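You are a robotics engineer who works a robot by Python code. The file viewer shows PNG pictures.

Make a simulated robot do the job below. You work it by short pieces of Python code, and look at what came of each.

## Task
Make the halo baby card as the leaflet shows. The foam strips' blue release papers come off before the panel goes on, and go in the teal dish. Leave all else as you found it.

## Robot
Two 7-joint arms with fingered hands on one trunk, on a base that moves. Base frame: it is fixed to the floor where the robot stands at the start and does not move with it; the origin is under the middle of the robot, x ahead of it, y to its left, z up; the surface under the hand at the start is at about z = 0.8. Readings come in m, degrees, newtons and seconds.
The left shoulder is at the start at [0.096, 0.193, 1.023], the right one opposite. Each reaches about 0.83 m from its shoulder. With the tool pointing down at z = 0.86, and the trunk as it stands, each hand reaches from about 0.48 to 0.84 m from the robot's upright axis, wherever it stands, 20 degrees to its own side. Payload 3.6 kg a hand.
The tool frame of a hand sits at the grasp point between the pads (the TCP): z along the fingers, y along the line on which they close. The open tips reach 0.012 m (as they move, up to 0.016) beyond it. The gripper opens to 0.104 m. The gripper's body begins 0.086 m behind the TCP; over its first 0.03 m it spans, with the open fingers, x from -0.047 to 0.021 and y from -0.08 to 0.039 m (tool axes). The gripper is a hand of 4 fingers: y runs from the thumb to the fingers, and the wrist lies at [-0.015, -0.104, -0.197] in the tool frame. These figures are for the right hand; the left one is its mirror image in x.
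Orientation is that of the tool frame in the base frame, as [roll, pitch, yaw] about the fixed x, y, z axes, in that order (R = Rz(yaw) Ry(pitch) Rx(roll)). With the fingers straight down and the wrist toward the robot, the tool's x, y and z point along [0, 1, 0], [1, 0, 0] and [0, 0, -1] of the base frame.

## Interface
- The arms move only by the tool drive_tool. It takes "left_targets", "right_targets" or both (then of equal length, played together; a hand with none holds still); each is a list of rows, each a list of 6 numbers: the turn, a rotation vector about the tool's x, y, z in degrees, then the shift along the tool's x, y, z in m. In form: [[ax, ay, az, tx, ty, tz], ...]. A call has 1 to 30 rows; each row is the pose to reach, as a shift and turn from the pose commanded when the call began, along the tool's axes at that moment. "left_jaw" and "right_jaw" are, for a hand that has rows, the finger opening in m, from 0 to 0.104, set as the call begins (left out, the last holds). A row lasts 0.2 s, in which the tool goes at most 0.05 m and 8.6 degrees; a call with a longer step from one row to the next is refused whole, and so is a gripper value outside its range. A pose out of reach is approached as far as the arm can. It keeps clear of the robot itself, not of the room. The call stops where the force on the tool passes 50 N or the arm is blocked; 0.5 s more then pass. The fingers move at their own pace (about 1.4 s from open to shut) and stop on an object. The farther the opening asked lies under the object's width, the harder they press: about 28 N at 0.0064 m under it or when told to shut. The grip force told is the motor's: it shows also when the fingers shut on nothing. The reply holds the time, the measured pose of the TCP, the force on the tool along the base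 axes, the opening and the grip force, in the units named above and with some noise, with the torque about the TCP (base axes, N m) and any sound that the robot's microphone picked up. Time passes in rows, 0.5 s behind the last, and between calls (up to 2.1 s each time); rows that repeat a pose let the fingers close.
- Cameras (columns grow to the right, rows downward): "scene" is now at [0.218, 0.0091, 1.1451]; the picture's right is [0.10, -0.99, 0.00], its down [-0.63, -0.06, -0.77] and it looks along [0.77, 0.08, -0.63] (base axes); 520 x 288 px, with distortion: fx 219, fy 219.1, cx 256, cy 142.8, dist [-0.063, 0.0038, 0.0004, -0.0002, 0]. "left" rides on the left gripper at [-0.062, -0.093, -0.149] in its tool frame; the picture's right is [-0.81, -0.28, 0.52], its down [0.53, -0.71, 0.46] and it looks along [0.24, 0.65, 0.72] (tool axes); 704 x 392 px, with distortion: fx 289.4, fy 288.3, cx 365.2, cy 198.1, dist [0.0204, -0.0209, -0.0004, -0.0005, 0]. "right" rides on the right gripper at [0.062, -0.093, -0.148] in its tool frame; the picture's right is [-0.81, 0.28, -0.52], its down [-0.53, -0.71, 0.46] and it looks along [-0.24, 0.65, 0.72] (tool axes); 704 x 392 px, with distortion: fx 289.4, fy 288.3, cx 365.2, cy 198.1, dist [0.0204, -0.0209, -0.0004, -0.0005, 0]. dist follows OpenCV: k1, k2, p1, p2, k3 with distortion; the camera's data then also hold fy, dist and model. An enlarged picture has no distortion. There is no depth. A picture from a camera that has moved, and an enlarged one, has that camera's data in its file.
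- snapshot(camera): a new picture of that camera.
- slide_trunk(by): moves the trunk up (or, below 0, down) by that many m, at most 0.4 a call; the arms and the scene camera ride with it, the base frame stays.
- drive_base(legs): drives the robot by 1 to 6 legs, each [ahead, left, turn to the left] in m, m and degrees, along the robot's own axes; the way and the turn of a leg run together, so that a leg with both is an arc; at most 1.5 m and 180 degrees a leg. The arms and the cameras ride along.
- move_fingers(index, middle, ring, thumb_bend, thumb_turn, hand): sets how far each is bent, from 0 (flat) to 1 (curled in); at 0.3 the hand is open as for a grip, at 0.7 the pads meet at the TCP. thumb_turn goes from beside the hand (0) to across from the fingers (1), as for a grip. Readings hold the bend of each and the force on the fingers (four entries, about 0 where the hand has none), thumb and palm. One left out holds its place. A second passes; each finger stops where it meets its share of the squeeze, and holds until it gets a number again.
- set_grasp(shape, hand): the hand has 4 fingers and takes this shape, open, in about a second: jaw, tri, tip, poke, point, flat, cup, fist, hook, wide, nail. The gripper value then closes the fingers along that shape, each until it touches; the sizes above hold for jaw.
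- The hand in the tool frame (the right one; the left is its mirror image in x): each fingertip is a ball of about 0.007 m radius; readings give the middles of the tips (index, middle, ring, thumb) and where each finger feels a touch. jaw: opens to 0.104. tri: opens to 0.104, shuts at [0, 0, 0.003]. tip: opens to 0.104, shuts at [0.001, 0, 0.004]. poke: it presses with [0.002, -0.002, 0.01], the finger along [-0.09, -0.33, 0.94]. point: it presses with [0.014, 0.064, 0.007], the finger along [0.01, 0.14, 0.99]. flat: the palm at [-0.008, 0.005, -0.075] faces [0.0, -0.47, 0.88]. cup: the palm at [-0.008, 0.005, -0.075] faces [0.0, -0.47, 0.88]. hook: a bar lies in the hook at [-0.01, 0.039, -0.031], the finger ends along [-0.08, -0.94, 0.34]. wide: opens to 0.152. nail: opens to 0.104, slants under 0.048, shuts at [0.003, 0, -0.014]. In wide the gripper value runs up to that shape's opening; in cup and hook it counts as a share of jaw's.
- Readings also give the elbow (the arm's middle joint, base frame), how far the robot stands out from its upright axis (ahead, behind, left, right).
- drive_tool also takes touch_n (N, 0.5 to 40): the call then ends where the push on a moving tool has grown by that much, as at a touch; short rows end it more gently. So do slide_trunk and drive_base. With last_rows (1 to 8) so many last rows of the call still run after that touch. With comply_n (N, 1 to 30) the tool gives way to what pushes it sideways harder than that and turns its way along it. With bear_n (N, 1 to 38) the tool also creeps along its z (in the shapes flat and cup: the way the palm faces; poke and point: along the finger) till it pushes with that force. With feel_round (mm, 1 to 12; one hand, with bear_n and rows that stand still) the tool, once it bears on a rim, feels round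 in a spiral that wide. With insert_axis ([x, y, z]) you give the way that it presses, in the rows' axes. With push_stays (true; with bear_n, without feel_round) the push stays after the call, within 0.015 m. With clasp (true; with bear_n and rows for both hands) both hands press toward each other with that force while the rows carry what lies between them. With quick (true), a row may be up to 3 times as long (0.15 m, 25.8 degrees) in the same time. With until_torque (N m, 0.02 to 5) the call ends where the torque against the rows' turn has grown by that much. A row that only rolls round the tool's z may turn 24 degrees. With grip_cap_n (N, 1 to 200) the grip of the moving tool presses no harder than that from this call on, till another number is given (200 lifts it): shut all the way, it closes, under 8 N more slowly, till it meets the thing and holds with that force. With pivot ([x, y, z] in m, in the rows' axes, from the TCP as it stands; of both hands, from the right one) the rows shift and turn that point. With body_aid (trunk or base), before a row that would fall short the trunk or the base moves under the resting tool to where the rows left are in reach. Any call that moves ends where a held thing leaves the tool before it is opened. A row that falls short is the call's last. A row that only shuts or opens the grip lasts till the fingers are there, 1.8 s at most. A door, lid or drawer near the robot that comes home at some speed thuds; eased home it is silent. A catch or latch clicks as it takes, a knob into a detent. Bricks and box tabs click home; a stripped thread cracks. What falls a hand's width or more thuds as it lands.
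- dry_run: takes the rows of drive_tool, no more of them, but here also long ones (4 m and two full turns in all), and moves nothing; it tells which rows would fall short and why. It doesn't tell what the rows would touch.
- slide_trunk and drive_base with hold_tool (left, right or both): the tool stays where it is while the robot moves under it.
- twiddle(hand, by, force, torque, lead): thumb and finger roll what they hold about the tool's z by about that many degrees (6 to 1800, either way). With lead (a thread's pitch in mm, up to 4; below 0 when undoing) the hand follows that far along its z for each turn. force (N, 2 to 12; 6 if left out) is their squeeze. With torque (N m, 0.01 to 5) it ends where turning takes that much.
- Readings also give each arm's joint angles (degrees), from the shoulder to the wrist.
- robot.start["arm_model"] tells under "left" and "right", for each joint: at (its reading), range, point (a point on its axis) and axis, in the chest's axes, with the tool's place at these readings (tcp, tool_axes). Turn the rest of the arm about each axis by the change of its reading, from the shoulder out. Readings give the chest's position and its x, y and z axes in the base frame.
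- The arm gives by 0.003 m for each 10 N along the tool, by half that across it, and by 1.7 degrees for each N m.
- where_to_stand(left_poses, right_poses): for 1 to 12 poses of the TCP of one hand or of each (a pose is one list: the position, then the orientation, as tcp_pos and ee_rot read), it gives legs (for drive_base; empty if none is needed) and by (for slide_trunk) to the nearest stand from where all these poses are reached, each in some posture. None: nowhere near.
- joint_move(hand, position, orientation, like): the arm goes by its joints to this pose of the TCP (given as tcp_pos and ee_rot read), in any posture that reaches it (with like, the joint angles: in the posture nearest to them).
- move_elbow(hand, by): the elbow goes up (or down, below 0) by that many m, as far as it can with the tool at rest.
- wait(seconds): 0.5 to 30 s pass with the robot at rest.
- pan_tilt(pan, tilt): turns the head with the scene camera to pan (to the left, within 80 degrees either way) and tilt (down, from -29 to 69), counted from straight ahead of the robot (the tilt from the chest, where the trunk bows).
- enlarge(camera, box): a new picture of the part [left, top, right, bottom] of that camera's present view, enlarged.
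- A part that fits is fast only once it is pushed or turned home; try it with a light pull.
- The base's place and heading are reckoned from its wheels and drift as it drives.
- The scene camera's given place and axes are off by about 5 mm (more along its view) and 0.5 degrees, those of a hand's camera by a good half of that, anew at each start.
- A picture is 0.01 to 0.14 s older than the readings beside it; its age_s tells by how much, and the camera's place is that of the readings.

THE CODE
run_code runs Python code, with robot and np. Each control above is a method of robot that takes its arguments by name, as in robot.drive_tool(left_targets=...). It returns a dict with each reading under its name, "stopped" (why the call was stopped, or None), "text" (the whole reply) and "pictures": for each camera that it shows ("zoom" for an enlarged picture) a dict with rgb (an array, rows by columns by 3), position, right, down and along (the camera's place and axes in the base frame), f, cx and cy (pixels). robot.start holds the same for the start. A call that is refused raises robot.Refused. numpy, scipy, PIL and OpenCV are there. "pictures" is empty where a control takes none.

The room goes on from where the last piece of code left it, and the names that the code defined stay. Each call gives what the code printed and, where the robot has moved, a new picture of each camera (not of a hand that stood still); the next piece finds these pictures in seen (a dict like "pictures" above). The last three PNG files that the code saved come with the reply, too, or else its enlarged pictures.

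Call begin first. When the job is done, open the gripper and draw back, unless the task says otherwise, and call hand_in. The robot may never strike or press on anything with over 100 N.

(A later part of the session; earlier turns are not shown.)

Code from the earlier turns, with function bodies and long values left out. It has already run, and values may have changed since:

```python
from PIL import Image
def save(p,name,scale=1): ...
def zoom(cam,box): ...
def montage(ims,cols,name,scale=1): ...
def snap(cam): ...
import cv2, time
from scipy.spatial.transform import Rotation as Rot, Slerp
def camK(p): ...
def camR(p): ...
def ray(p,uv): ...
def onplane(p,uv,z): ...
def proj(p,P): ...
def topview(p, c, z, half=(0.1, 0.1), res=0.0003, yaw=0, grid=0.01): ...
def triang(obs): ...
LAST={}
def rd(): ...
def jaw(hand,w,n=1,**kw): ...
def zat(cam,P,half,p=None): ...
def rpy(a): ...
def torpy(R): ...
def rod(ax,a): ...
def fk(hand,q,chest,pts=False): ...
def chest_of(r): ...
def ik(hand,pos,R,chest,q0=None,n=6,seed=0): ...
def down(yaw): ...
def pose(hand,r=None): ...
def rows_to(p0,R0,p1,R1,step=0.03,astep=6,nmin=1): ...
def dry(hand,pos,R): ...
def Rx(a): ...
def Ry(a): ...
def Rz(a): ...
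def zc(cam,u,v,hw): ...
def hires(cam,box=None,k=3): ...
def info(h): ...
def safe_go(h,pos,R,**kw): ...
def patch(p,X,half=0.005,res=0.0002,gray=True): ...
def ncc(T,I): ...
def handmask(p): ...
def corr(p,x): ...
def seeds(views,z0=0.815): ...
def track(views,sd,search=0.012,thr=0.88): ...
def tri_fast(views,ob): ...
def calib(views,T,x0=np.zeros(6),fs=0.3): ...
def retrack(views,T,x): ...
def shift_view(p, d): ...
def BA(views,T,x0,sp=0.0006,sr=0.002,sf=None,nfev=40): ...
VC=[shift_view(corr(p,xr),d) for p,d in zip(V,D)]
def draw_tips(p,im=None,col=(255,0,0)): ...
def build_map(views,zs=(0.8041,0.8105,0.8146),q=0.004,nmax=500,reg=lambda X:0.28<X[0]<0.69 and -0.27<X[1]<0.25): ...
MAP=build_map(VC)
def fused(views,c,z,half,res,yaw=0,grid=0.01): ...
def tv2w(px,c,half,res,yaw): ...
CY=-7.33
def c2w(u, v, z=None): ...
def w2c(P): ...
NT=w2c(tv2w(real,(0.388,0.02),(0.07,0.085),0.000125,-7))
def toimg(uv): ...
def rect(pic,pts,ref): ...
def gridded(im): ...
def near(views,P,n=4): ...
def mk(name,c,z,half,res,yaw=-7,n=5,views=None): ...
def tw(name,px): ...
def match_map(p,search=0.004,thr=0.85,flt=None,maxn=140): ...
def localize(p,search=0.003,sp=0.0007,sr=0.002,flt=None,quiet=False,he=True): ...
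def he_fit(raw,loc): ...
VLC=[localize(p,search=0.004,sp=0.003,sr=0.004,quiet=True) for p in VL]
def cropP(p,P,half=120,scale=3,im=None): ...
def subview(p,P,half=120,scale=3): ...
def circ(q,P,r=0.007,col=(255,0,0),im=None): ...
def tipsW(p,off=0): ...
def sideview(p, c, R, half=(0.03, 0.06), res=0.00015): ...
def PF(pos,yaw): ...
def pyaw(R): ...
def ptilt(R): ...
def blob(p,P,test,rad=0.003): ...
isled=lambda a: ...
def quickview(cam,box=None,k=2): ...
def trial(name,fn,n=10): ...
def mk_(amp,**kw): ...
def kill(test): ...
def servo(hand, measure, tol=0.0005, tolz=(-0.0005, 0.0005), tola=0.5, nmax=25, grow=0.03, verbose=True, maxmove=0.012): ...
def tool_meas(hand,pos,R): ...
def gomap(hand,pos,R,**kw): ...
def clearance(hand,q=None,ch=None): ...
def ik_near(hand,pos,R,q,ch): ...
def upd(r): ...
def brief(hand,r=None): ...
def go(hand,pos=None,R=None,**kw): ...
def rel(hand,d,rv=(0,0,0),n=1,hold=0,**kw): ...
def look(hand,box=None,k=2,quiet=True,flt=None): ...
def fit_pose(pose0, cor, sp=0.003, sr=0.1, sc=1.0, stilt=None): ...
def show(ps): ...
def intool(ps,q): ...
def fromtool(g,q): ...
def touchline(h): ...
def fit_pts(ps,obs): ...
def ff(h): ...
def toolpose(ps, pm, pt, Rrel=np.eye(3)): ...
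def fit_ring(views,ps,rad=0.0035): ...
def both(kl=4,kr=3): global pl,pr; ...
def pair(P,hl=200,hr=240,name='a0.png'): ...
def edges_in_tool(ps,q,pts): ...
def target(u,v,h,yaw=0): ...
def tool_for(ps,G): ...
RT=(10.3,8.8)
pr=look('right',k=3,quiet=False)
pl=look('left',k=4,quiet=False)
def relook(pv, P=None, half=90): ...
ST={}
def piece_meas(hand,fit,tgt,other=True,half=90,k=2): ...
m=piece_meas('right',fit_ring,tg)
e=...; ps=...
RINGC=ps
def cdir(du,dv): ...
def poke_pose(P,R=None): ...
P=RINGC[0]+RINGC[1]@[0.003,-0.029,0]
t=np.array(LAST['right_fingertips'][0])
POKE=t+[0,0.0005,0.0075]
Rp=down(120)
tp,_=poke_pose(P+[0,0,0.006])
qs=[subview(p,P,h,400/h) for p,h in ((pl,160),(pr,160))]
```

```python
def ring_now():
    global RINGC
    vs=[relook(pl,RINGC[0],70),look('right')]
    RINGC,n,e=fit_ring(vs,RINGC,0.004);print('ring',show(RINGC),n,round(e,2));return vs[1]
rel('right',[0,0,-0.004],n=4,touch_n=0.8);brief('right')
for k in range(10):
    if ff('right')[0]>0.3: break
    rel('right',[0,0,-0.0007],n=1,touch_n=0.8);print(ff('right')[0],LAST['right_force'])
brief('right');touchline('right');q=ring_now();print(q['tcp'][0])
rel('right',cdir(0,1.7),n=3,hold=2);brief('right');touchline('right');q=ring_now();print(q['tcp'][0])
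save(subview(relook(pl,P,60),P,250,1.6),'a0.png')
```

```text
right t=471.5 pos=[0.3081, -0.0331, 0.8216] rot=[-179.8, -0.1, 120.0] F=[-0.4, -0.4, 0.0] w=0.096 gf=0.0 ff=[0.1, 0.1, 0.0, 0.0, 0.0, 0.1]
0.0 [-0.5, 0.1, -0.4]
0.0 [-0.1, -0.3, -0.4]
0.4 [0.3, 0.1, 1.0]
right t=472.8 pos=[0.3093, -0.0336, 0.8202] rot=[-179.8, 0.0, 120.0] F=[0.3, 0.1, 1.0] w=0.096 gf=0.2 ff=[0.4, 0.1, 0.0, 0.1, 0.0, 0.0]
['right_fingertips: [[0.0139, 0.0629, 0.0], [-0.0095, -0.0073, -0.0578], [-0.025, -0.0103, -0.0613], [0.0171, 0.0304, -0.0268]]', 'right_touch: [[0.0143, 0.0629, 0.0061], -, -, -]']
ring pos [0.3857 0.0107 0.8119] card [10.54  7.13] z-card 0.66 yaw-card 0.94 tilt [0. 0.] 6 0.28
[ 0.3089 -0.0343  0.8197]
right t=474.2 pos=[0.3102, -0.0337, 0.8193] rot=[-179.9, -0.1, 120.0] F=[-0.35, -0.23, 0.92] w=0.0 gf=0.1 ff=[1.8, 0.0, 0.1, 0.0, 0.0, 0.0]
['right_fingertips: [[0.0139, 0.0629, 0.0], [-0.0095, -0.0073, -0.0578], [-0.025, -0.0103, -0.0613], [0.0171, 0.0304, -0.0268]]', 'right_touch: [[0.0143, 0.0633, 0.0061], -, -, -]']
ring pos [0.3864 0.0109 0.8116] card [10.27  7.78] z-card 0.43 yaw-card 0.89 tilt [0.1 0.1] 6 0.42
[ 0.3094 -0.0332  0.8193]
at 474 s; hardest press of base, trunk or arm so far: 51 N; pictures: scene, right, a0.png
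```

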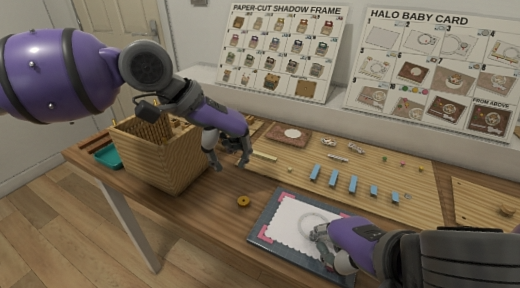

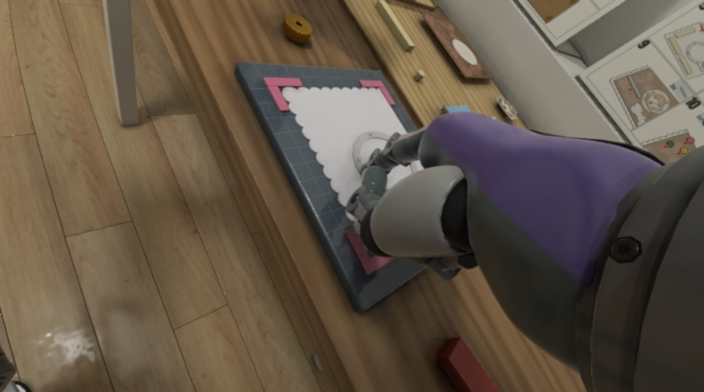

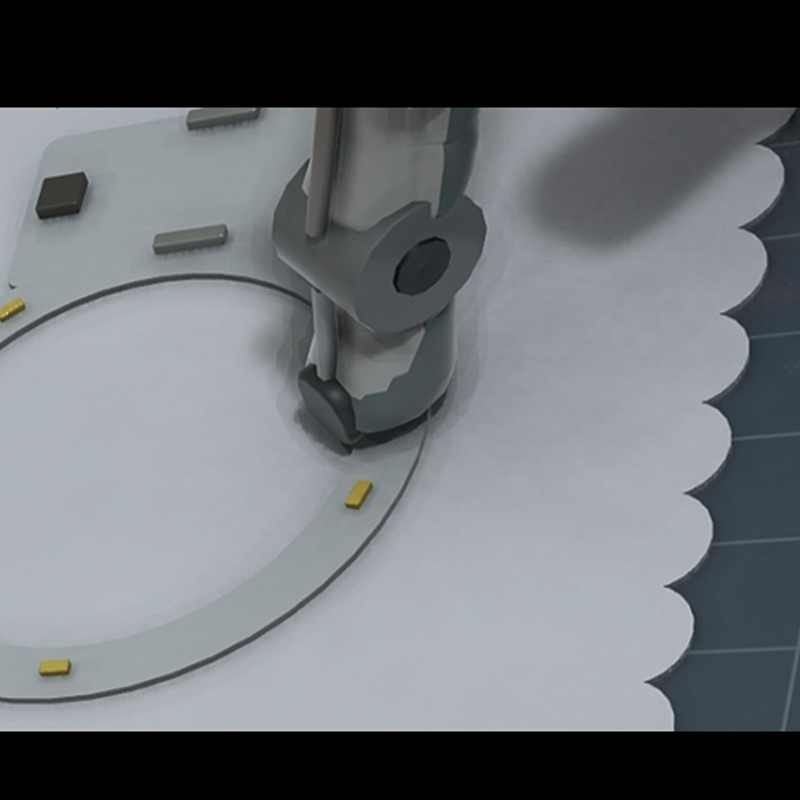

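```python
CARDPTS=[]
for m_ in MAP:
    c_=w2c(m_['X'])
    if abs(c_[0])<72.5 and abs(c_[1])<56.5 and m_['X'][2]>0.8105 and m_['X'][2]<0.8119:
        m_['dead']=True
        if np.min(np.linalg.norm(NT[2:]-c_,axis=1))<2.5: CARDPTS.append(m_)
print(len(CARDPTS))
CARD0=target(0,0,0);CARD=CARD0
def fit_card(views,quiet=False):
    global CARD
    cor=[]
    for p in views:
        for m_ in CARDPTS:
            mm=CARD0[1].T@(m_['X']-CARD0[0]);X=CARD[0]+CARD[1]@mm
            I=patch(p,X,0.0045)
            if I is None: continue
            d=X-p['position'];d/=np.linalg.norm(d)
            q=max(m_['ob'],key=lambda o:(m_['X']-o[0]['position'])@d/np.linalg.norm(m_['X']-o[0]['position']))[0]
            t=patch(q,m_['X'],0.0025)
            if t is None: continue
            r=ncc(t-t.mean((0,1)),I-I.mean((0,1)))
            if r and r[1]>0.9: cor.append((p,mm,proj(p,X+np.r_[r[0]*0.0002,0])))
    if len(cor)<5: print('card: too few points',len(cor));return CARD
    CARD,e=fit_pose(CARD,cor,stilt=0.01)
    if not quiet: print('card',show(CARD),len(cor),np.median(np.abs(e)).round(2))
    return CARD
def oncard(ps): return CARD[1].T@(ps[0]-CARD[0])*1000,pyaw(ps[1])-pyaw(CARD[1])
def showc(ps): a,y=oncard(ps);return 'on card %s yaw %.2f tilt %s'%(a.round(2),y,ptilt(ps[1]).round(1))
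fit_card([pl]);both();fit_card([pl,pr]);RINGC,n,e=fit_ring([pl,pr],RINGC);print(showc(RINGC),n,e)
Image.new('RGB',(8,8)).save('a0.png')
```

```text
21
card pos [0.38   0.022  0.8111] card [0.01 0.02] z-card -0.06 yaw-card 0.04 tilt [-0.   0.1] 19 0.14
card pos [0.3805 0.0224 0.8111] card [-0.43  0.52] z-card -0.10 yaw-card 0.03 tilt [-0.  0.] 31 0.13
on card [10.54  7.13  0.77] yaw 0.90 tilt [-0.   0.1] 6 0.37796499626665536
at 474 s; hardest press of base, trunk or arm so far: 51 N; pictures: a0.png
```

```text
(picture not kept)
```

```python
def state(fit,ps):
    both();fit_card([pl,pr]);ps,n,e=fit([pl,pr],ps);print(showc(ps),n,round(e,2));return ps
for k in range(2):
    rel('right',cdir(0,1.5),n=3,hold=2);brief('right');touchline('right');RINGC=state(fit_ring,RINGC);print(pr['tcp'][0])
    if oncard(RINGC)[0][1]>8.0: break
Image.new('RGB',(8,8)).save('a0.png')
```

```text
right t=475.2 pos=[0.3107, -0.0329, 0.8194] rot=[-179.9, -0.1, 120.0] F=[0.2, 0.1, 0.8] w=0.0957 gf=0.1 ff=[0.7, 0.0, 0.0, 0.0, 0.0, 0.0]
['right_fingertips: [[0.0139, 0.0629, 0.0], [-0.0095, -0.0073, -0.0578], [-0.025, -0.0103, -0.0613], [0.0171, 0.0304, -0.0268]]', 'right_touch: [[0.0141, 0.0635, 0.0058], -, -, -]']
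card pos [0.3804 0.0219 0.8111] card [0.12 0.46] z-card -0.10 yaw-card 0.04 tilt [-0.   0.1] 32 0.11
on card [10.51  7.12  0.78] yaw 0.93 tilt [0.  0.1] 6 0.29
[ 0.3111 -0.0319  0.8194]
right t=476.5 pos=[0.3111, -0.0323, 0.8203] rot=[-179.9, -0.1, 120.0] F=[-0.5, 0.32, 1.5] w=0.0957 gf=0.0 ff=[0.6, 0.0, 0.1, 0.1, 0.0, 0.0]
['right_fingertips: [[0.0148, 0.0619, 0.0], [-0.0095, -0.0073, -0.0578], [-0.025, -0.0103, -0.0613], [0.0171, 0.0304, -0.0268]]', 'right_touch: [[0.0137, 0.0617, 0.0058], -, -, -]']
card pos [0.3805 0.0218 0.8111] card [0.2  0.52] z-card -0.12 yaw-card 0.03 tilt [-0.  0.] 31 0.1
on card [10.52  7.13  0.77] yaw 0.98 tilt [0.  0.1] 6 0.35
[ 0.3112 -0.0316  0.8201]
at 476 s; hardest press of base, trunk or arm so far: 51 N; pictures: scene, right, a0.png
```

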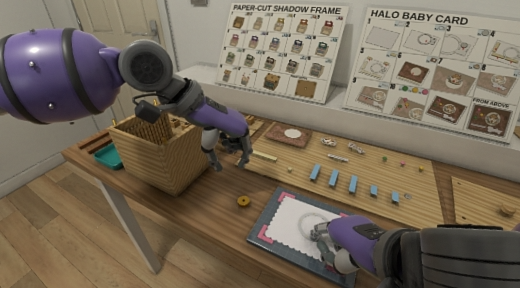

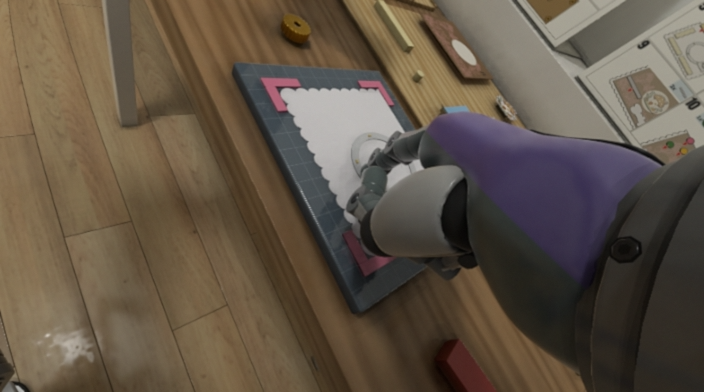

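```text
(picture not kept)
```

```python
POKE=np.array([0.0142,0.0632,0.0072])
def push(hand,force=6,maxd=0.014,dwell=1.0):
    rel(hand,[0,0,-maxd],n=int(maxd/0.001),touch_n=force)
    upd(robot.wait(seconds=dwell));f=LAST[hand+'_mean force']
    print('  pressed',f,ff(hand)[[0,4]],[l[len(hand)+8:] for l in LAST['text'].split('\n') if l.startswith(hand+'_touch')],[l for l in LAST['text'].split('\n') if 'sound' in l or 'click' in l or 'heard' in l])
    return f
def press(hand,P,force=6,R=None,tol=0.0015,hover=0.006,lift=0.015,dwell=1.0):
    R=Rp if R is None else R
    tp=np.array(P)+[0,0,hover]-R@(POKE*([1,1,1] if hand=='right' else [-1,1,1]))
    p0,_=pose(hand)
    gomap(hand,tp+[0,0,lift-hover],R);gomap(hand,tp,R)
    servo(hand,tool_meas(hand,tp,R),tol=tol,tolz=(-0.003,0.003),tola=1,verbose=False)
    f=push(hand,force,hover+0.008,dwell)
    rel(hand,[0,0,lift+0.002],n=3)
    return f
push('right',5,0.006);rel('right',[0,0,0.02],n=3)
Rp=down(160)
def onp(ps,u,v,h=0): return ps[0]+ps[1]@(np.array([u,v,h])/1000)
for u,v in [(3,29.2),(-26,12),(39,-13)]:
    press('right',onp(RINGC,u,v),5);info('right')
RINGC=state(fit_ring,RINGC)
rel('right',[0,0,0.03],n=3)
Image.new('RGB',(8,8)).save('a0.png')
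```

```text
pressed [-0.38, -0.17, 3.18] [3.1 0. ] ['[[0.0142, 0.0625, 0.0049], -, -, -]'] []
servo ok after 3 [ 0.11 -1.59  1.15] [ 0.1  -0.32  0.37]
  pressed [0.32, 0.16, 2.54] [2.1 0. ] ['[[0.0137, 0.0642, 0.0053], -, -, -]'] []
right [127.7, 49.0, -94.6, 112.6, 95.1, -49.8, -8.7] elbow [0.2284, -0.4078, 1.0497] chest [-0.0115, 0.0001, 1.0554]
servo ok after 0 [-0.96 -0.55  0.93] [ 0.27 -0.23  0.18]
  pressed [0.43, 0.03, 3.36] [3.4 0. ] ['[[0.0136, 0.0631, 0.0053], -, -, -]'] []
right [129.0, 45.2, -95.6, 115.1, 90.7, -48.9, -0.5] elbow [0.2443, -0.3936, 1.0504] chest [-0.0127, -0.0, 1.0532]
right t=497.3 pos=[0.3593, -0.0915, 0.8222] rot=[-179.9, 0.0, 159.8] F=[-0.1, 0.0, -1.0] w=0.0961 gf=0.0 ff=[0.0, 0.0, 0.0, 0.1, 0.1, 0.1]
   err [-0.0014 -0.0004 -0.0028]
servo ok after 2 [ 1.1  -0.1   0.99] [-0.19  0.03 -0.22]
  pressed [0.39, 0.0, 1.46] [1.4 0. ] ['[[0.0139, 0.0636, 0.0048], -, -, -]'] []
right [129.9, 59.2, -95.7, 124.1, 94.2, -49.8, -6.2] elbow [0.1939, -0.4453, 1.0497] chest [-0.0107, -0.0003, 1.0491]
card pos [0.3803 0.0215 0.8111] card [0.47 0.37] z-card -0.13 yaw-card 0.04 tilt [-0.   0.1] 34 0.12
on card [10.49  7.12  0.79] yaw 0.95 tilt [0.  0.1] 8 0.3
at 505 s; hardest press of base, trunk or arm so far: 51 N; pictures: scene, right, a0.png
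```

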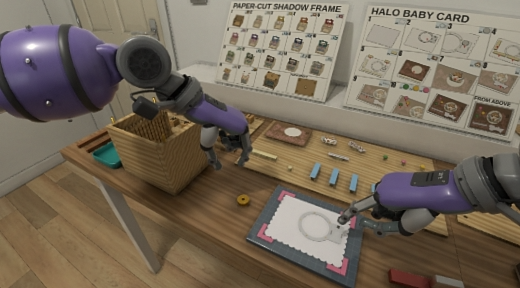

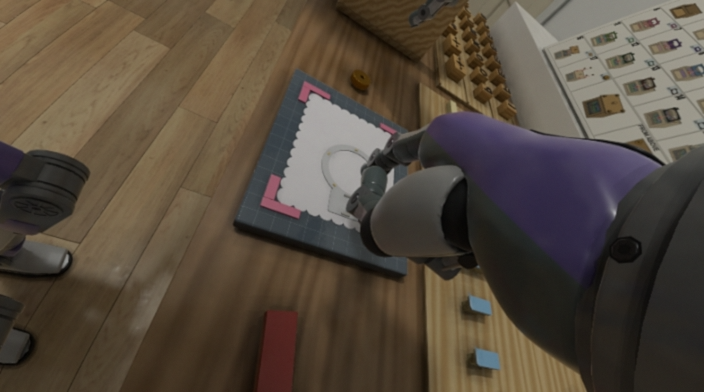

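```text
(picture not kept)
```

```python
upd(robot.set_grasp(shape='nail',hand='right'));jaw('right',0.026,4)
Pc=onp(RINGC,38.8,-2)
safe_go('right',Pc+[0.0,-0.05,0.035],down(100));rd()
pr=look('right',k=3);pl=look('left',k=3);fit_card([pl,pr]);RINGC,n,e=fit_ring([pl,pr],RINGC);print(showc(RINGC))
Pc=onp(RINGC,38.8,-2)
za=relook(pr,Pc,50);zb=relook(pl,Pc,50)
qs=[subview(z,Pc,170,2.3) for z in (zb,za)];montage(qs,2,'a0.png')
ims=[topview(z,Pc[:2],Pc[2]+h,(0.015,0.018),0.00005,yaw=pyaw(RINGC[1]),grid=0.001) for h in (0.0,0.002) for z in (zb,za)]
montage(ims,2,'a1.png')
Image.fromarray(mk('cell',(0.53,-0.19),0.8061,(0.02,0.025),0.00008,n=4,views=VC+VLC)).save('a2.png')
```

```text
card pos [0.3803 0.0216 0.8111] card [0.46 0.37] z-card -0.07 yaw-card 0.04 tilt [-0.   0.1] 42 0.15
on card [10.5   7.12  0.74] yaw 0.92 tilt [0. 0.]
cell [2, 3, 13, 15]
at 511 s; hardest press of base, trunk or arm so far: 51 N; pictures: scene, right, a0.png, a1.png, a2.png
```

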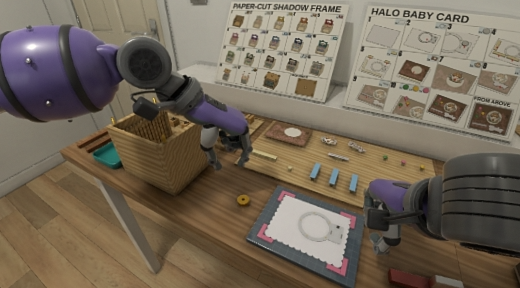

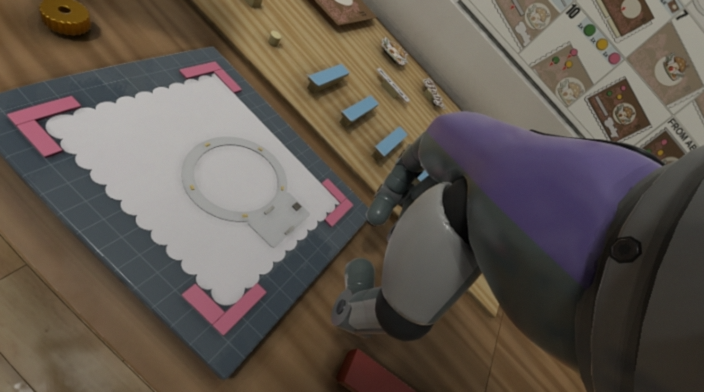

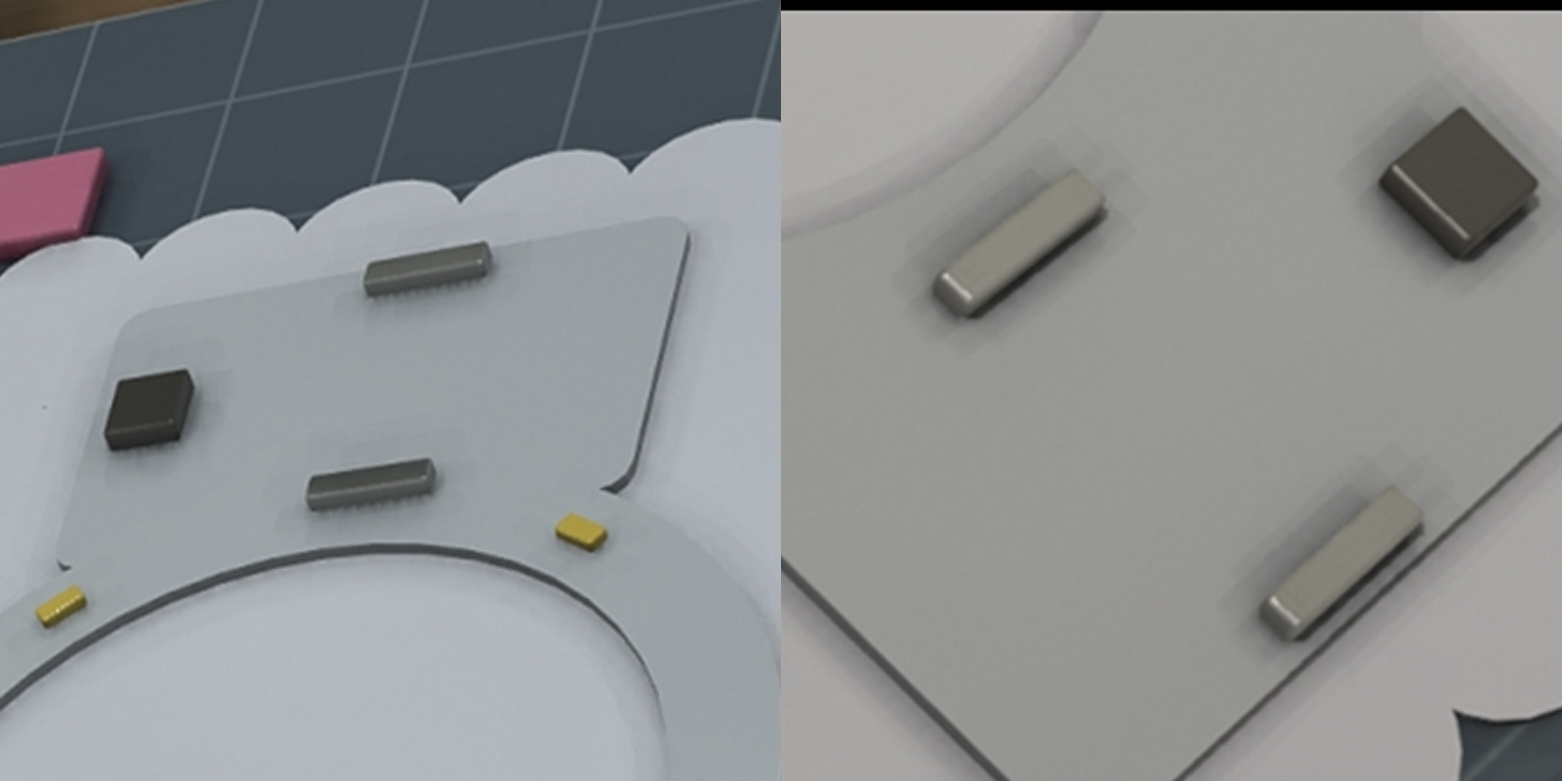

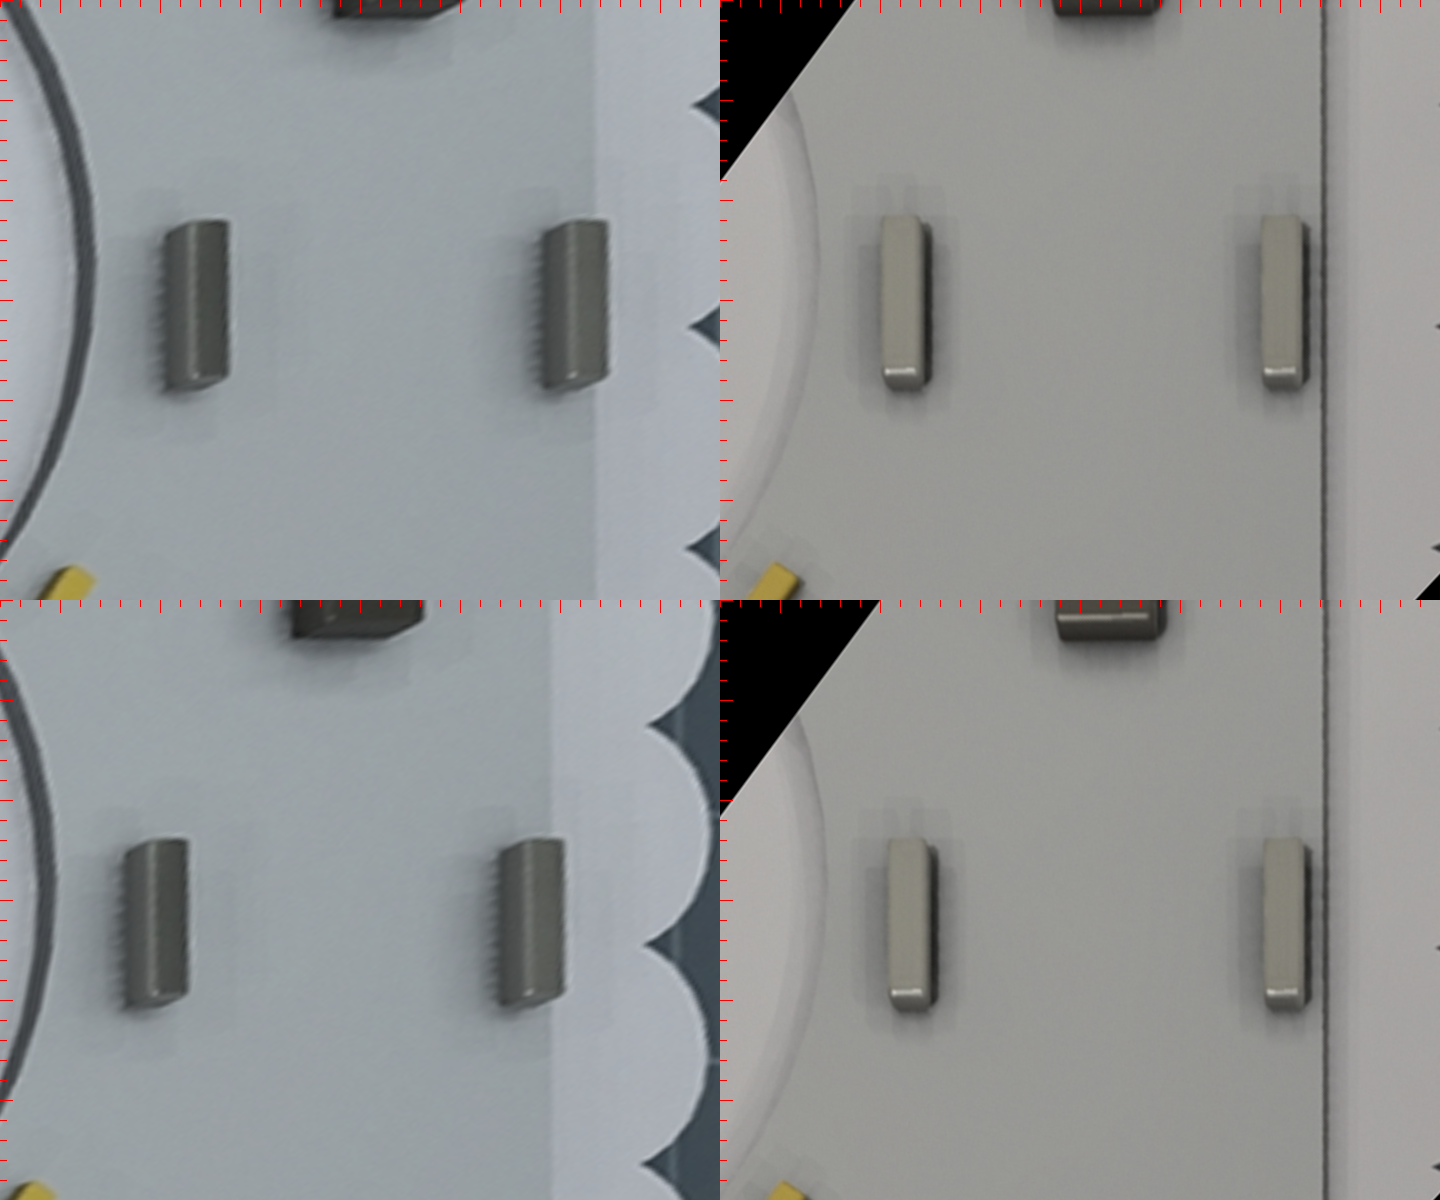

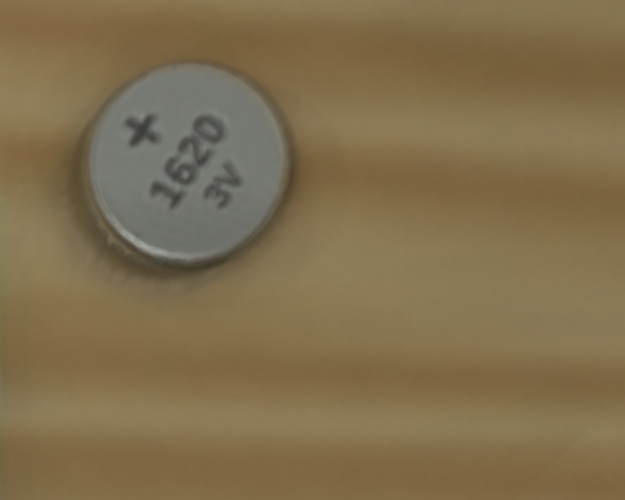

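```python
HOLD=(39.45,-2.3)
def plane_img(p,ps,c,half,res,blur=0.8):
    nu=int(round(half[0]/res));nv=int(round(half[1]/res))
    U,Vv=np.meshgrid(c[0]+np.arange(-nu,nu+1)*res,c[1]-np.arange(-nv,nv+1)*res)
    P=ps[0]+np.c_[U.ravel(),Vv.ravel(),np.zeros(U.size)]/1000@ps[1].T
    uv=proj(p,P).astype('f4')
    im=cv2.remap(np.asarray(p['rgb']),uv[:,0].reshape(U.shape),uv[:,1].reshape(U.shape),cv2.INTER_CUBIC)
    return cv2.GaussianBlur(im,(0,0),blur) if blur else im
def make_tex(views,ps,half,res,pts,ph):
    T=np.median([plane_img(p,ps,(0,0),half,res) for p in views],axis=0).astype('f4')
    return dict(T=T,half=half,res=res,pts=pts,ph=ph)
def tex_fit(tex,search=2.5,thr=0.75,stilt=0.1):
    def fit(views,ps,search=search):
        res=tex['res'];n=int(tex['ph']/res);H,W=tex['T'].shape[:2];e=np.array([99.]);cor=[]
        for s in (search,0.8):
            cor=[]
            for p in views:
                for (u,v) in tex['pts']:
                    j=int(round(W//2+u/res));i=int(round(H//2-v/res));u2=(j-W//2)*res;v2=(H//2-i)*res
                    t=tex['T'][i-n:i+n+1,j-n:j+n+1];I=plane_img(p,ps,(u2,v2),(n*res+s,)*2,res).astype('f4')
                    if I.sum(2).min()==0: continue
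                    r=ncc(t-t.mean((0,1)),I-I.mean((0,1)))
                    if r and r[1]>thr:
                        cor.append((p,np.array([u2,v2,0])/1000,proj(p,onp(ps,u2+r[0][1]*res,v2-r[0][0]*res))))
            if len(cor)<2: print('piece not found');return ps,0,99
            ps,e=fit_pose(ps,cor,sc=1.5,stilt=stilt)
        return ps,len(cor),np.median(np.abs(e))
    return fit
cc=tw('cell',(189,163))[0];CELL=(np.r_[cc,0.8061],Rz(CY-90));print(cc)
Rg=down(82.7)
tp,_=toolpose(CELL,[0,0,-2],[2.5,0.3,-4.8])
safe_go('right',[0.45,-0.13,0.87],Rg);gomap('right',tp+[0,0,0.04],Rg);gomap('right',tp+[0,0,0.012],Rg);info('right')
safe_go('left',[0.45,0.12,0.92],down(55));safe_go('left',[0.52,0.0,0.89],down(45));info('left');print(clearance('left'))
pr=look('right',k=3,quiet=False);pl=look('left',k=3,quiet=False)
qs=pair(CELL[0],130,160)
montage([plane_img(relook(p,CELL[0],50),CELL,(0,0),(14,14),0.05) for p in (pl,pr)],2,'a1.png')
```

```text
[ 0.5381 -0.181 ]
right t=513.5 pos=[0.5376, -0.1796, 0.8403] rot=[179.9, 0.2, 82.6] F=[0.5, 0.9, 0.2] w=0.0258 gf=0.0 ff=[0.0, 0.0, 0.0, 0.0, 0.1, 0.1]
   err [0.0001 0.0039 0.001 ]
right [128.7, 47.1, -98.8, 101.4, 55.2, -67.6, 70.9] elbow [0.2395, -0.4003, 1.0429] chest [-0.0102, 0.0, 1.0467]
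left t=515.3 pos=[0.4506, 0.1217, 0.9224] rot=[180.0, -0.1, 55.2] F=[0.0, 0.4, 0.0] w=0.0282 gf=0.0 ff=[0.0, 0.0, 0.0, 0.0, 0.1, 0.1]
   err [0.0006 0.0017 0.0024]
left t=516.8 pos=[0.516, -0.0014, 0.8889] rot=[179.9, 0.1, 44.6] F=[0.1, 0.2, -0.4] w=0.0282 gf=0.1 ff=[0.0, 0.0, 0.0, 0.0, 0.0, 0.0]
   err [-0.004  -0.0014 -0.0011]
left [141.8, 28.2, -104.9, 90.0, 93.3, -47.2, 18.5] elbow [0.2823, 0.3141, 1.114] chest [-0.0114, -0.0, 1.0524]
0.09653978035121139
loc right 39 inl 29 med px 0.43 d [-0.22 -0.06 -0.08  0.98  0.08  1.  ]
loc left 33 inl 25 med px 0.50 d [ 0.28 -0.43 -1.11 -0.22 -0.45  1.24]
at 517 s; hardest press of base, trunk or arm so far: 51 N; pictures: scene, right, left, a0.png, a1.png
```

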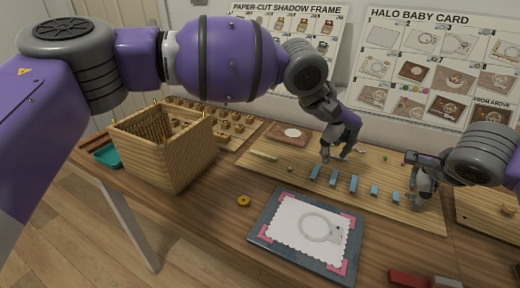

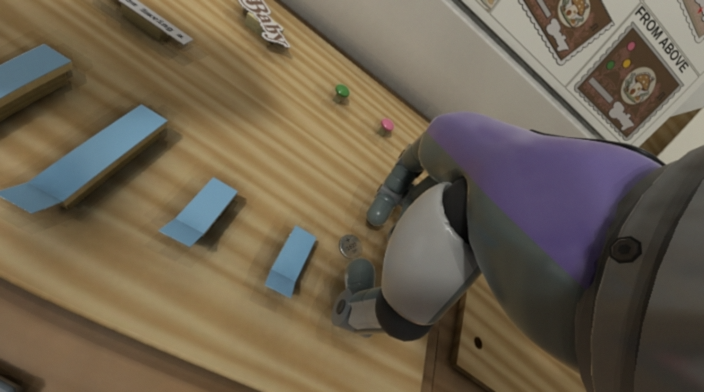

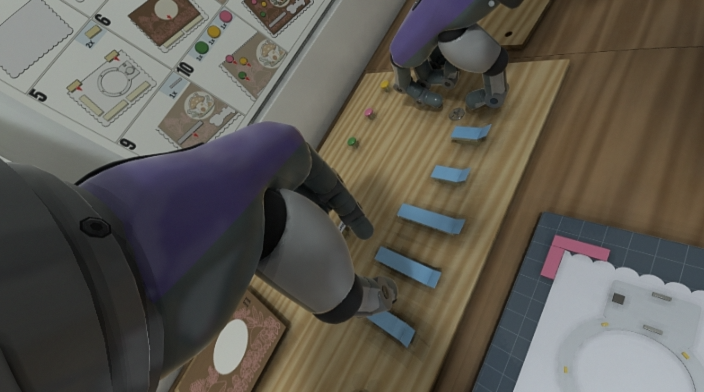

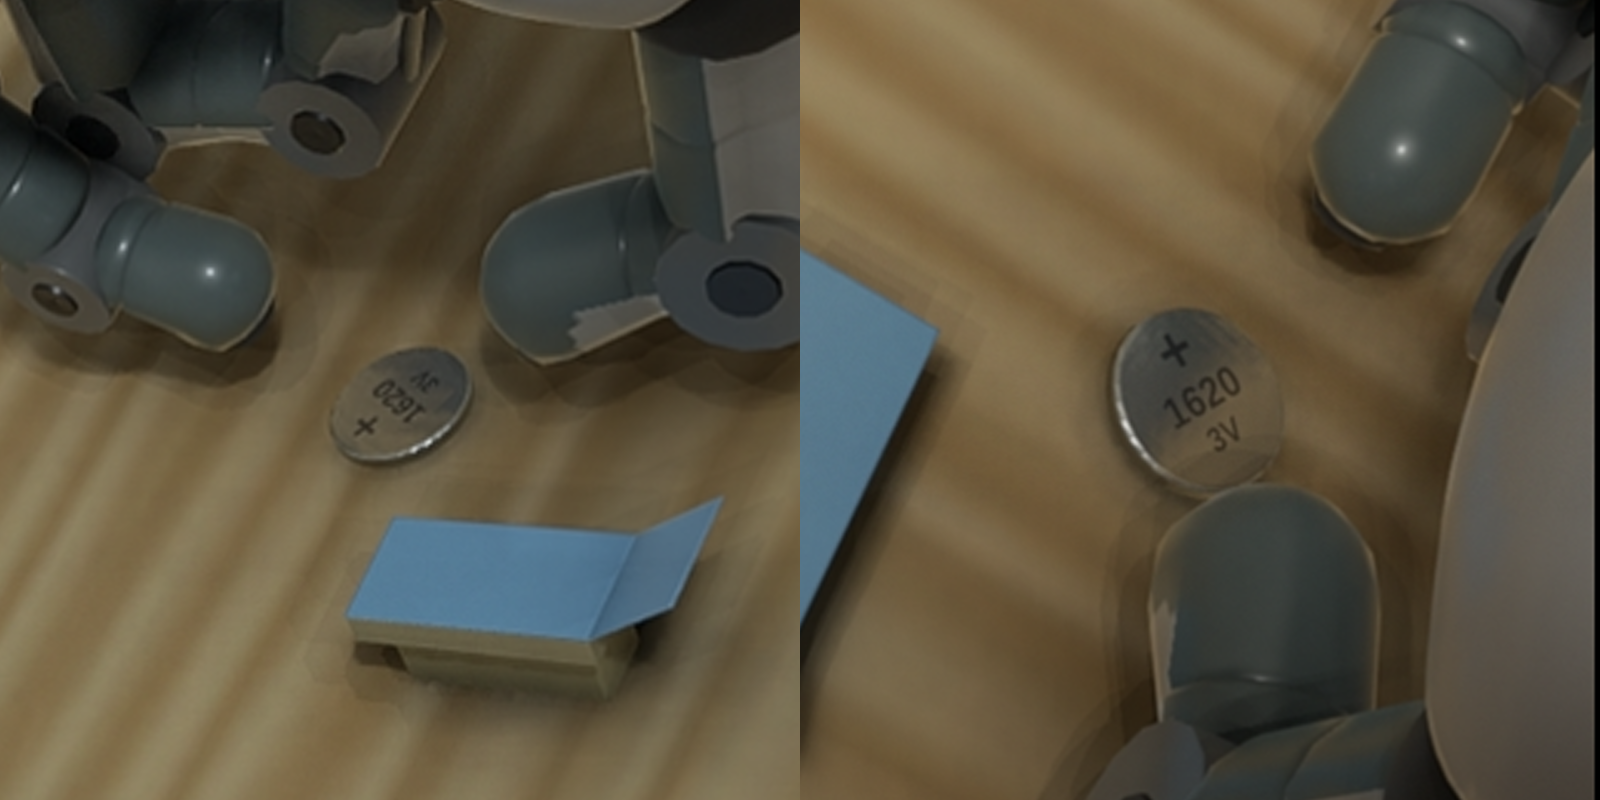

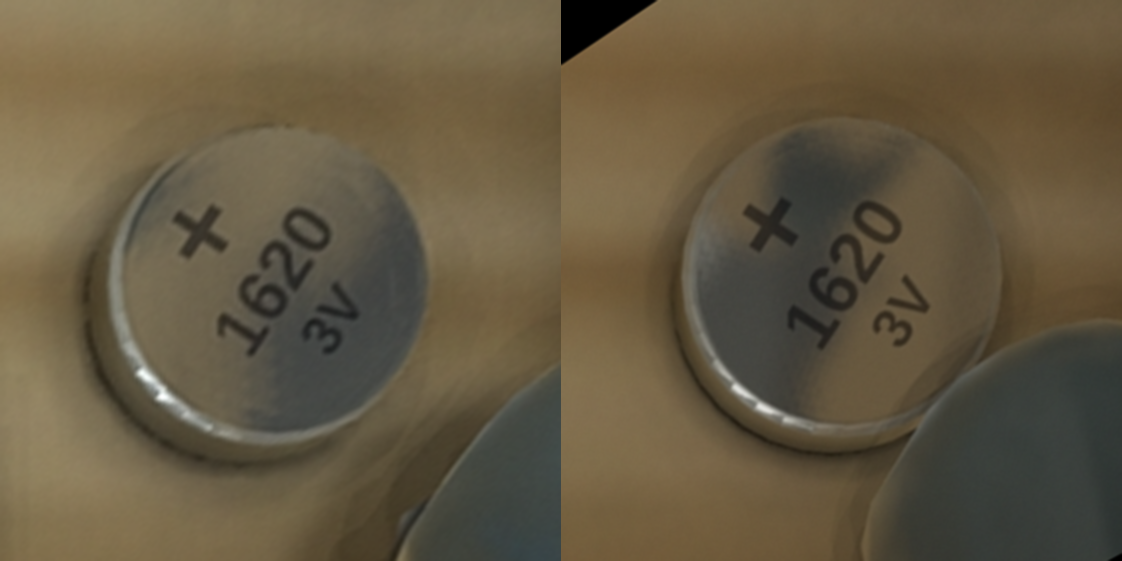

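```python
def hp(im,s):
    g=np.log(im.astype('f4').mean(2)+5);return np.minimum(g-cv2.GaussianBlur(g,(0,0),s),0.1)[...,None].astype('f4')
def tex_fit(tex,search=2.5,thr=0.75,stilt=0.1,high=0):
    TT=hp(tex['T'],high/tex['res']) if high else tex['T']
    def fit(views,ps,search=search):
        res=tex['res'];n=int(tex['ph']/res);H,W=TT.shape[:2];e=np.array([99.]);cor=[]
        for s in (search,0.8):
            cor=[]
            for p in views:
                for (u,v) in tex['pts']:
                    j=int(round(W//2+u/res));i=int(round(H//2-v/res));u2=(j-W//2)*res;v2=(H//2-i)*res
                    t=TT[i-n:i+n+1,j-n:j+n+1];I=plane_img(p,ps,(u2,v2),(n*res+s,)*2,res).astype('f4')
                    if I.sum(2).min()==0: continue
                    if high: I=hp(I,high/res)
                    r=ncc(t-t.mean((0,1)),I-I.mean((0,1)))
                    if r and r[1]>thr:
                        cor.append((p,np.array([u2,v2,0])/1000,proj(p,onp(ps,u2+r[0][1]*res,v2-r[0][0]*res))))
            if len(cor)<2: print('piece not found');return ps,0,99
            ps,e=fit_pose(ps,cor,sc=1.5,stilt=stilt)
        return ps,len(cor),np.median(np.abs(e))
    return fit
zr=relook(pr,CELL[0],50)
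CELL=(onp(CELL,0.05,0.2),CELL[1])
CTEX=make_tex([zr],CELL,(10,10),0.08,[(-3.6,2.6),(-1.2,-2.0),(0.2,0),(1.6,2.3),(3,-1.8)],1.9)
fit_cell=tex_fit(CTEX,thr=0.6,high=0.8,stilt=0.05)
print(fit_cell([pl,pr],CELL))
def own_meas(hand,fit,ps,tgt_pt,R):
    # where a resting piece lies in the tool frame, by the hand's own camera, against the wanted tool point
    def m():
        q=look(hand);z=relook(q,ps[0],70)
        p2,n,e=fit([z],ps);c,Rq=q['tcp']
        o=np.array(z['position']);P=o+(p2[0]-o)*(ps[0][2]-o[2])/(p2[0][2]-o[2])
        return c+Rq@(np.array(tgt_pt)/1000)-P,np.degrees(Rot.from_matrix(Rq@R.T).as_rotvec()),q
    return m
m=own_meas('right',fit_cell,CELL,[2.5,0.3,-6.8],Rg);e,a,_=m();print(e,a)
rel('right',-e+[0,0,0.002],-a,n=4,touch_n=2)
ok,pr=servo('right',m,tol=0.0007,tolz=(-0.001,0.002));brief('right');touchline('right')
r=upd(robot.drive_tool(right_targets=[[0]*6]*10,bear_n=3));brief('right');touchline('right');e,a,_=m();print(e)
both(3,3);qs=pair(CELL[0],130,160)
```

```text
((array([ 0.5385, -0.1812,  0.8058]), array([[-0.127 ,  0.9919, -0.0008],
       [-0.9919, -0.127 , -0.0003],
       [-0.0004,  0.0008,  1.    ]])), 10, np.float64(0.17698913110484682))
[-0.0009 -0.0026  0.0122] [-0.1653 -0.1571 -0.0764]
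   0 [ 3.99 -0.6  -0.27] [ 0.3   0.04 -0.07] F [-0.7, -0.1, 0.7]
   1 [-1.24  0.58 -1.98] [ 0.3   0.07 -0.03] F [0.1, 0.3, 0.8]
   2 [-2.05  0.23  1.73] [ 0.25  0.06 -0.14] F [1.1, -0.3, 0.0]
   3 [-1.37  0.81  1.46] [ 0.32 -0.08 -0.1 ] F [0.4, -0.4, 0.4]
   4 [-1.3   0.88  1.37] [ 0.32 -0.07 -0.1 ] F [0.1, 0.6, -0.3]
   5 [-0.28  0.02  2.7 ] [ 0.35 -0.03 -0.02] F [-0.6, 0.3, 0.5]
   6 [-0.22  1.55 -0.36] [-0.04 -0.02  0.04] F [0.0, 0.0, 0.0]
   7 [ 1.32 -0.56  1.82] [-0.23 -0.23  0.01] F [0.2, 1.1, 0.0]
   8 [ 1.41 -1.52  1.93] [-0.22 -0.02 -0.01] F [0.4, -0.6, -0.4]
   9 [ 1.88 -1.21  1.12] [-0.22 -0.11  0.06] F [-0.2, -0.6, 0.8]
   10 [1.46 0.45 0.76] [-0.23 -0.05  0.11] F [0.0, -0.2, -0.7]
   11 [0.43 0.22 1.45] [-0.15 -0.08  0.  ] F [-0.2, 0.2, 0.6]
servo ok after 11 [0.43 0.22 1.45] [-0.15 -0.08  0.  ]
right t=524.9 pos=[0.5377, -0.1831, 0.8006] rot=[179.8, 0.2, 82.7] F=[-0.2, 0.2, 0.6] w=0.0263 gf=0.1 ff=[0.0, 0.0, 0.0, 0.0, 0.0, 0.1]
['right_fingertips: [[0.0034, 0.0211, -0.0139], [-0.0091, -0.0038, -0.0467], [-0.0249, -0.007, -0.0552], [0.0026, -0.022, -0.0156]]']
right t=527.1 pos=[0.5371, -0.1837, 0.7987] rot=[179.5, 0.1, 82.6] F=[0.02, -0.21, 2.6] w=0.0256 gf=0.0 ff=[3.3, 0.0, 0.0, 0.0, 0.1, 0.0]
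['right_fingertips: [[0.001, 0.0204, -0.0135], [-0.0091, -0.0038, -0.0467], [-0.0249, -0.007, -0.0552], [0.0026, -0.022, -0.0156]]', 'right_touch: [[0.0058, 0.0162, -0.0069], -, -, -]']
[ 0.0002 -0.0014 -0.0007]
at 527 s; hardest press of base, trunk or arm so far: 51 N; pictures: scene, right, a0.png
```

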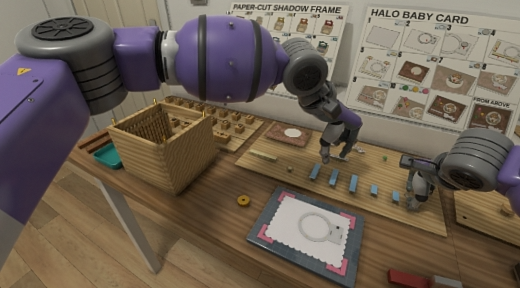

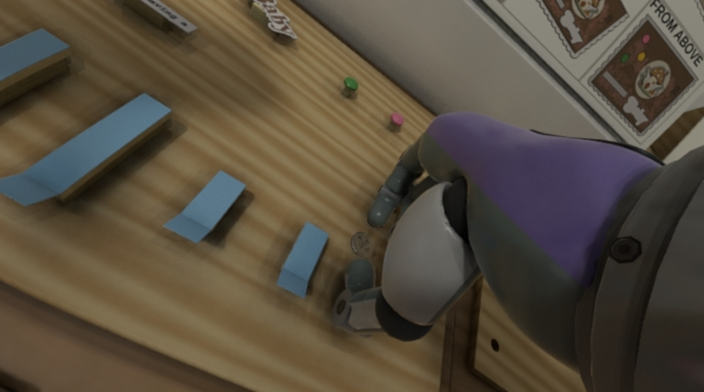

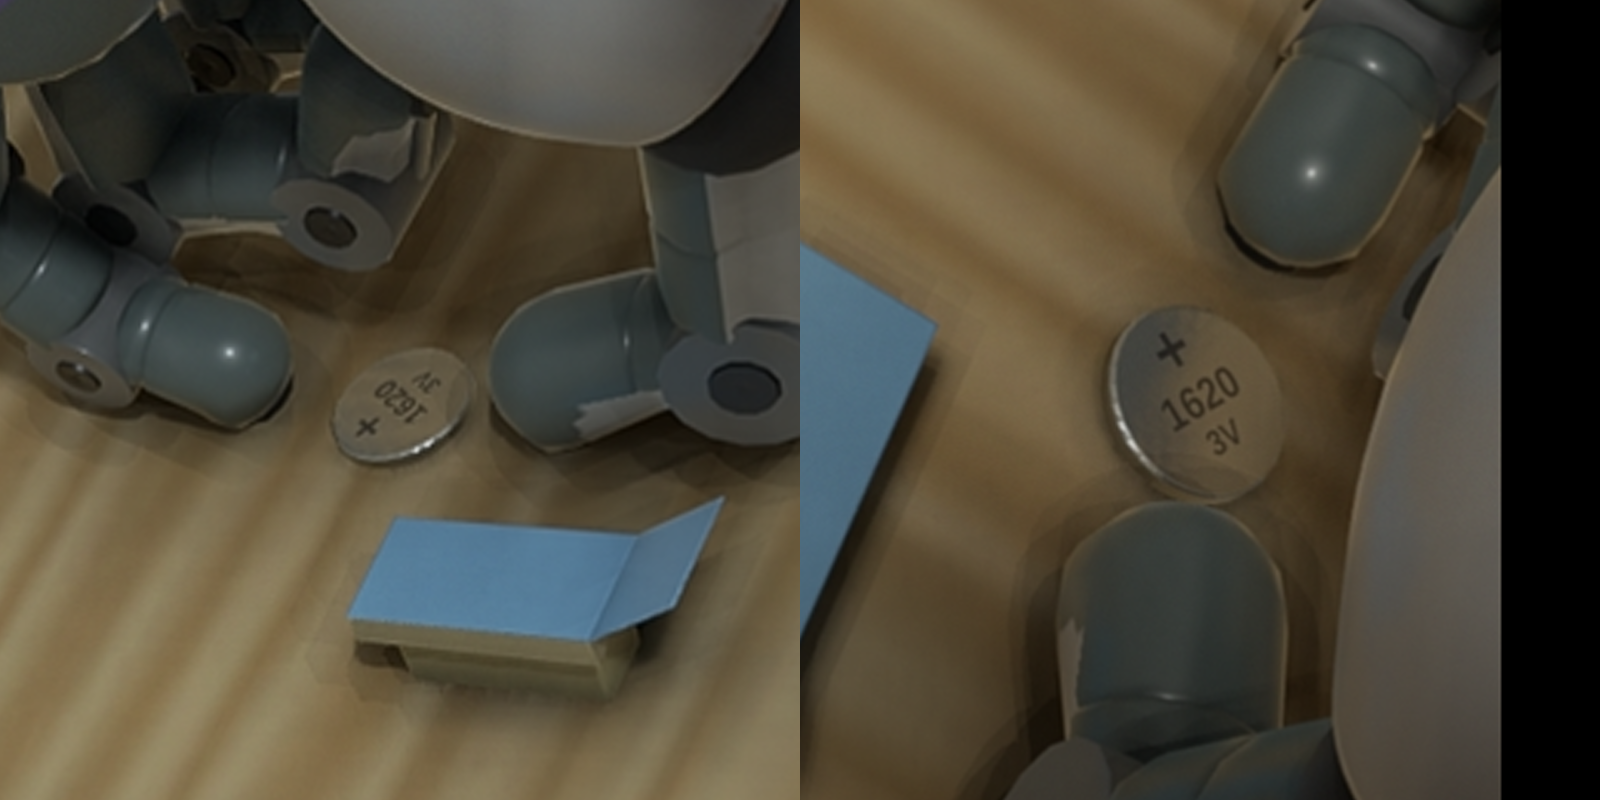

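```python
Rg=down(82.7)@Rx(-2)
m=own_meas('right',fit_cell,CELL,[2.8,0.3,-6.8],Rg);e,a,_=m()
rel('right',-e+[0,0,0.001],-a,n=2)
ok,pr=servo('right',m,tol=0.0007,tolz=(-0.0012,0.0008),verbose=False);brief('right');touchline('right')
r=upd(robot.drive_tool(right_targets=[[0]*6]*6,bear_n=3));brief('right');touchline('right');e,a,_=m();print(e)
if abs(e[1])<0.0013:
    jaw('right',0.0,12,grip_cap_n=5,bear_n=3);brief('right');touchline('right')
    both(3,3);qs=pair(CELL[0],130,160,'a1.png')
    rel('right',[0,0,0.008],n=1,hold=2);brief('right');touchline('right')
both(3,3);qs=pair(CELL[0],130,160)
```

```text
servo ok after 4 [0.01 0.25 0.19] [ 0.31 -0.07 -0.01]
right t=530.7 pos=[0.5378, -0.1832, 0.7996] rot=[177.9, -0.3, 82.6] F=[-0.6, 1.2, 3.9] w=0.0253 gf=0.1 ff=[0.1, 0.0, 0.0, 0.0, 3.7, 0.0]
['right_fingertips: [[0.0021, 0.0197, -0.0132], [-0.0091, -0.0038, -0.0467], [-0.0249, -0.007, -0.0552], [0.0033, -0.0201, -0.0148]]', 'right_touch: [-, -, -, [-0.0003, -0.0217, -0.0069]]']
right t=532.0 pos=[0.5369, -0.1851, 0.8001] rot=[177.9, -0.2, 82.5] F=[0.24, 0.69, 3.35] w=0.0268 gf=0.1 ff=[0.8, 0.0, 0.0, 0.0, 2.2, 0.1]
['right_fingertips: [[0.0021, 0.0197, -0.0132], [-0.0091, -0.0038, -0.0467], [-0.0249, -0.007, -0.0552], [0.0011, -0.0215, -0.0145]]', 'right_touch: [[0.0053, 0.0156, -0.0062], -, -, [-0.0008, -0.0226, -0.0086]]']
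[-0.0007 -0.0023  0.0008]
at 532 s; hardest press of base, trunk or arm so far: 51 N; pictures: scene, a0.png
```

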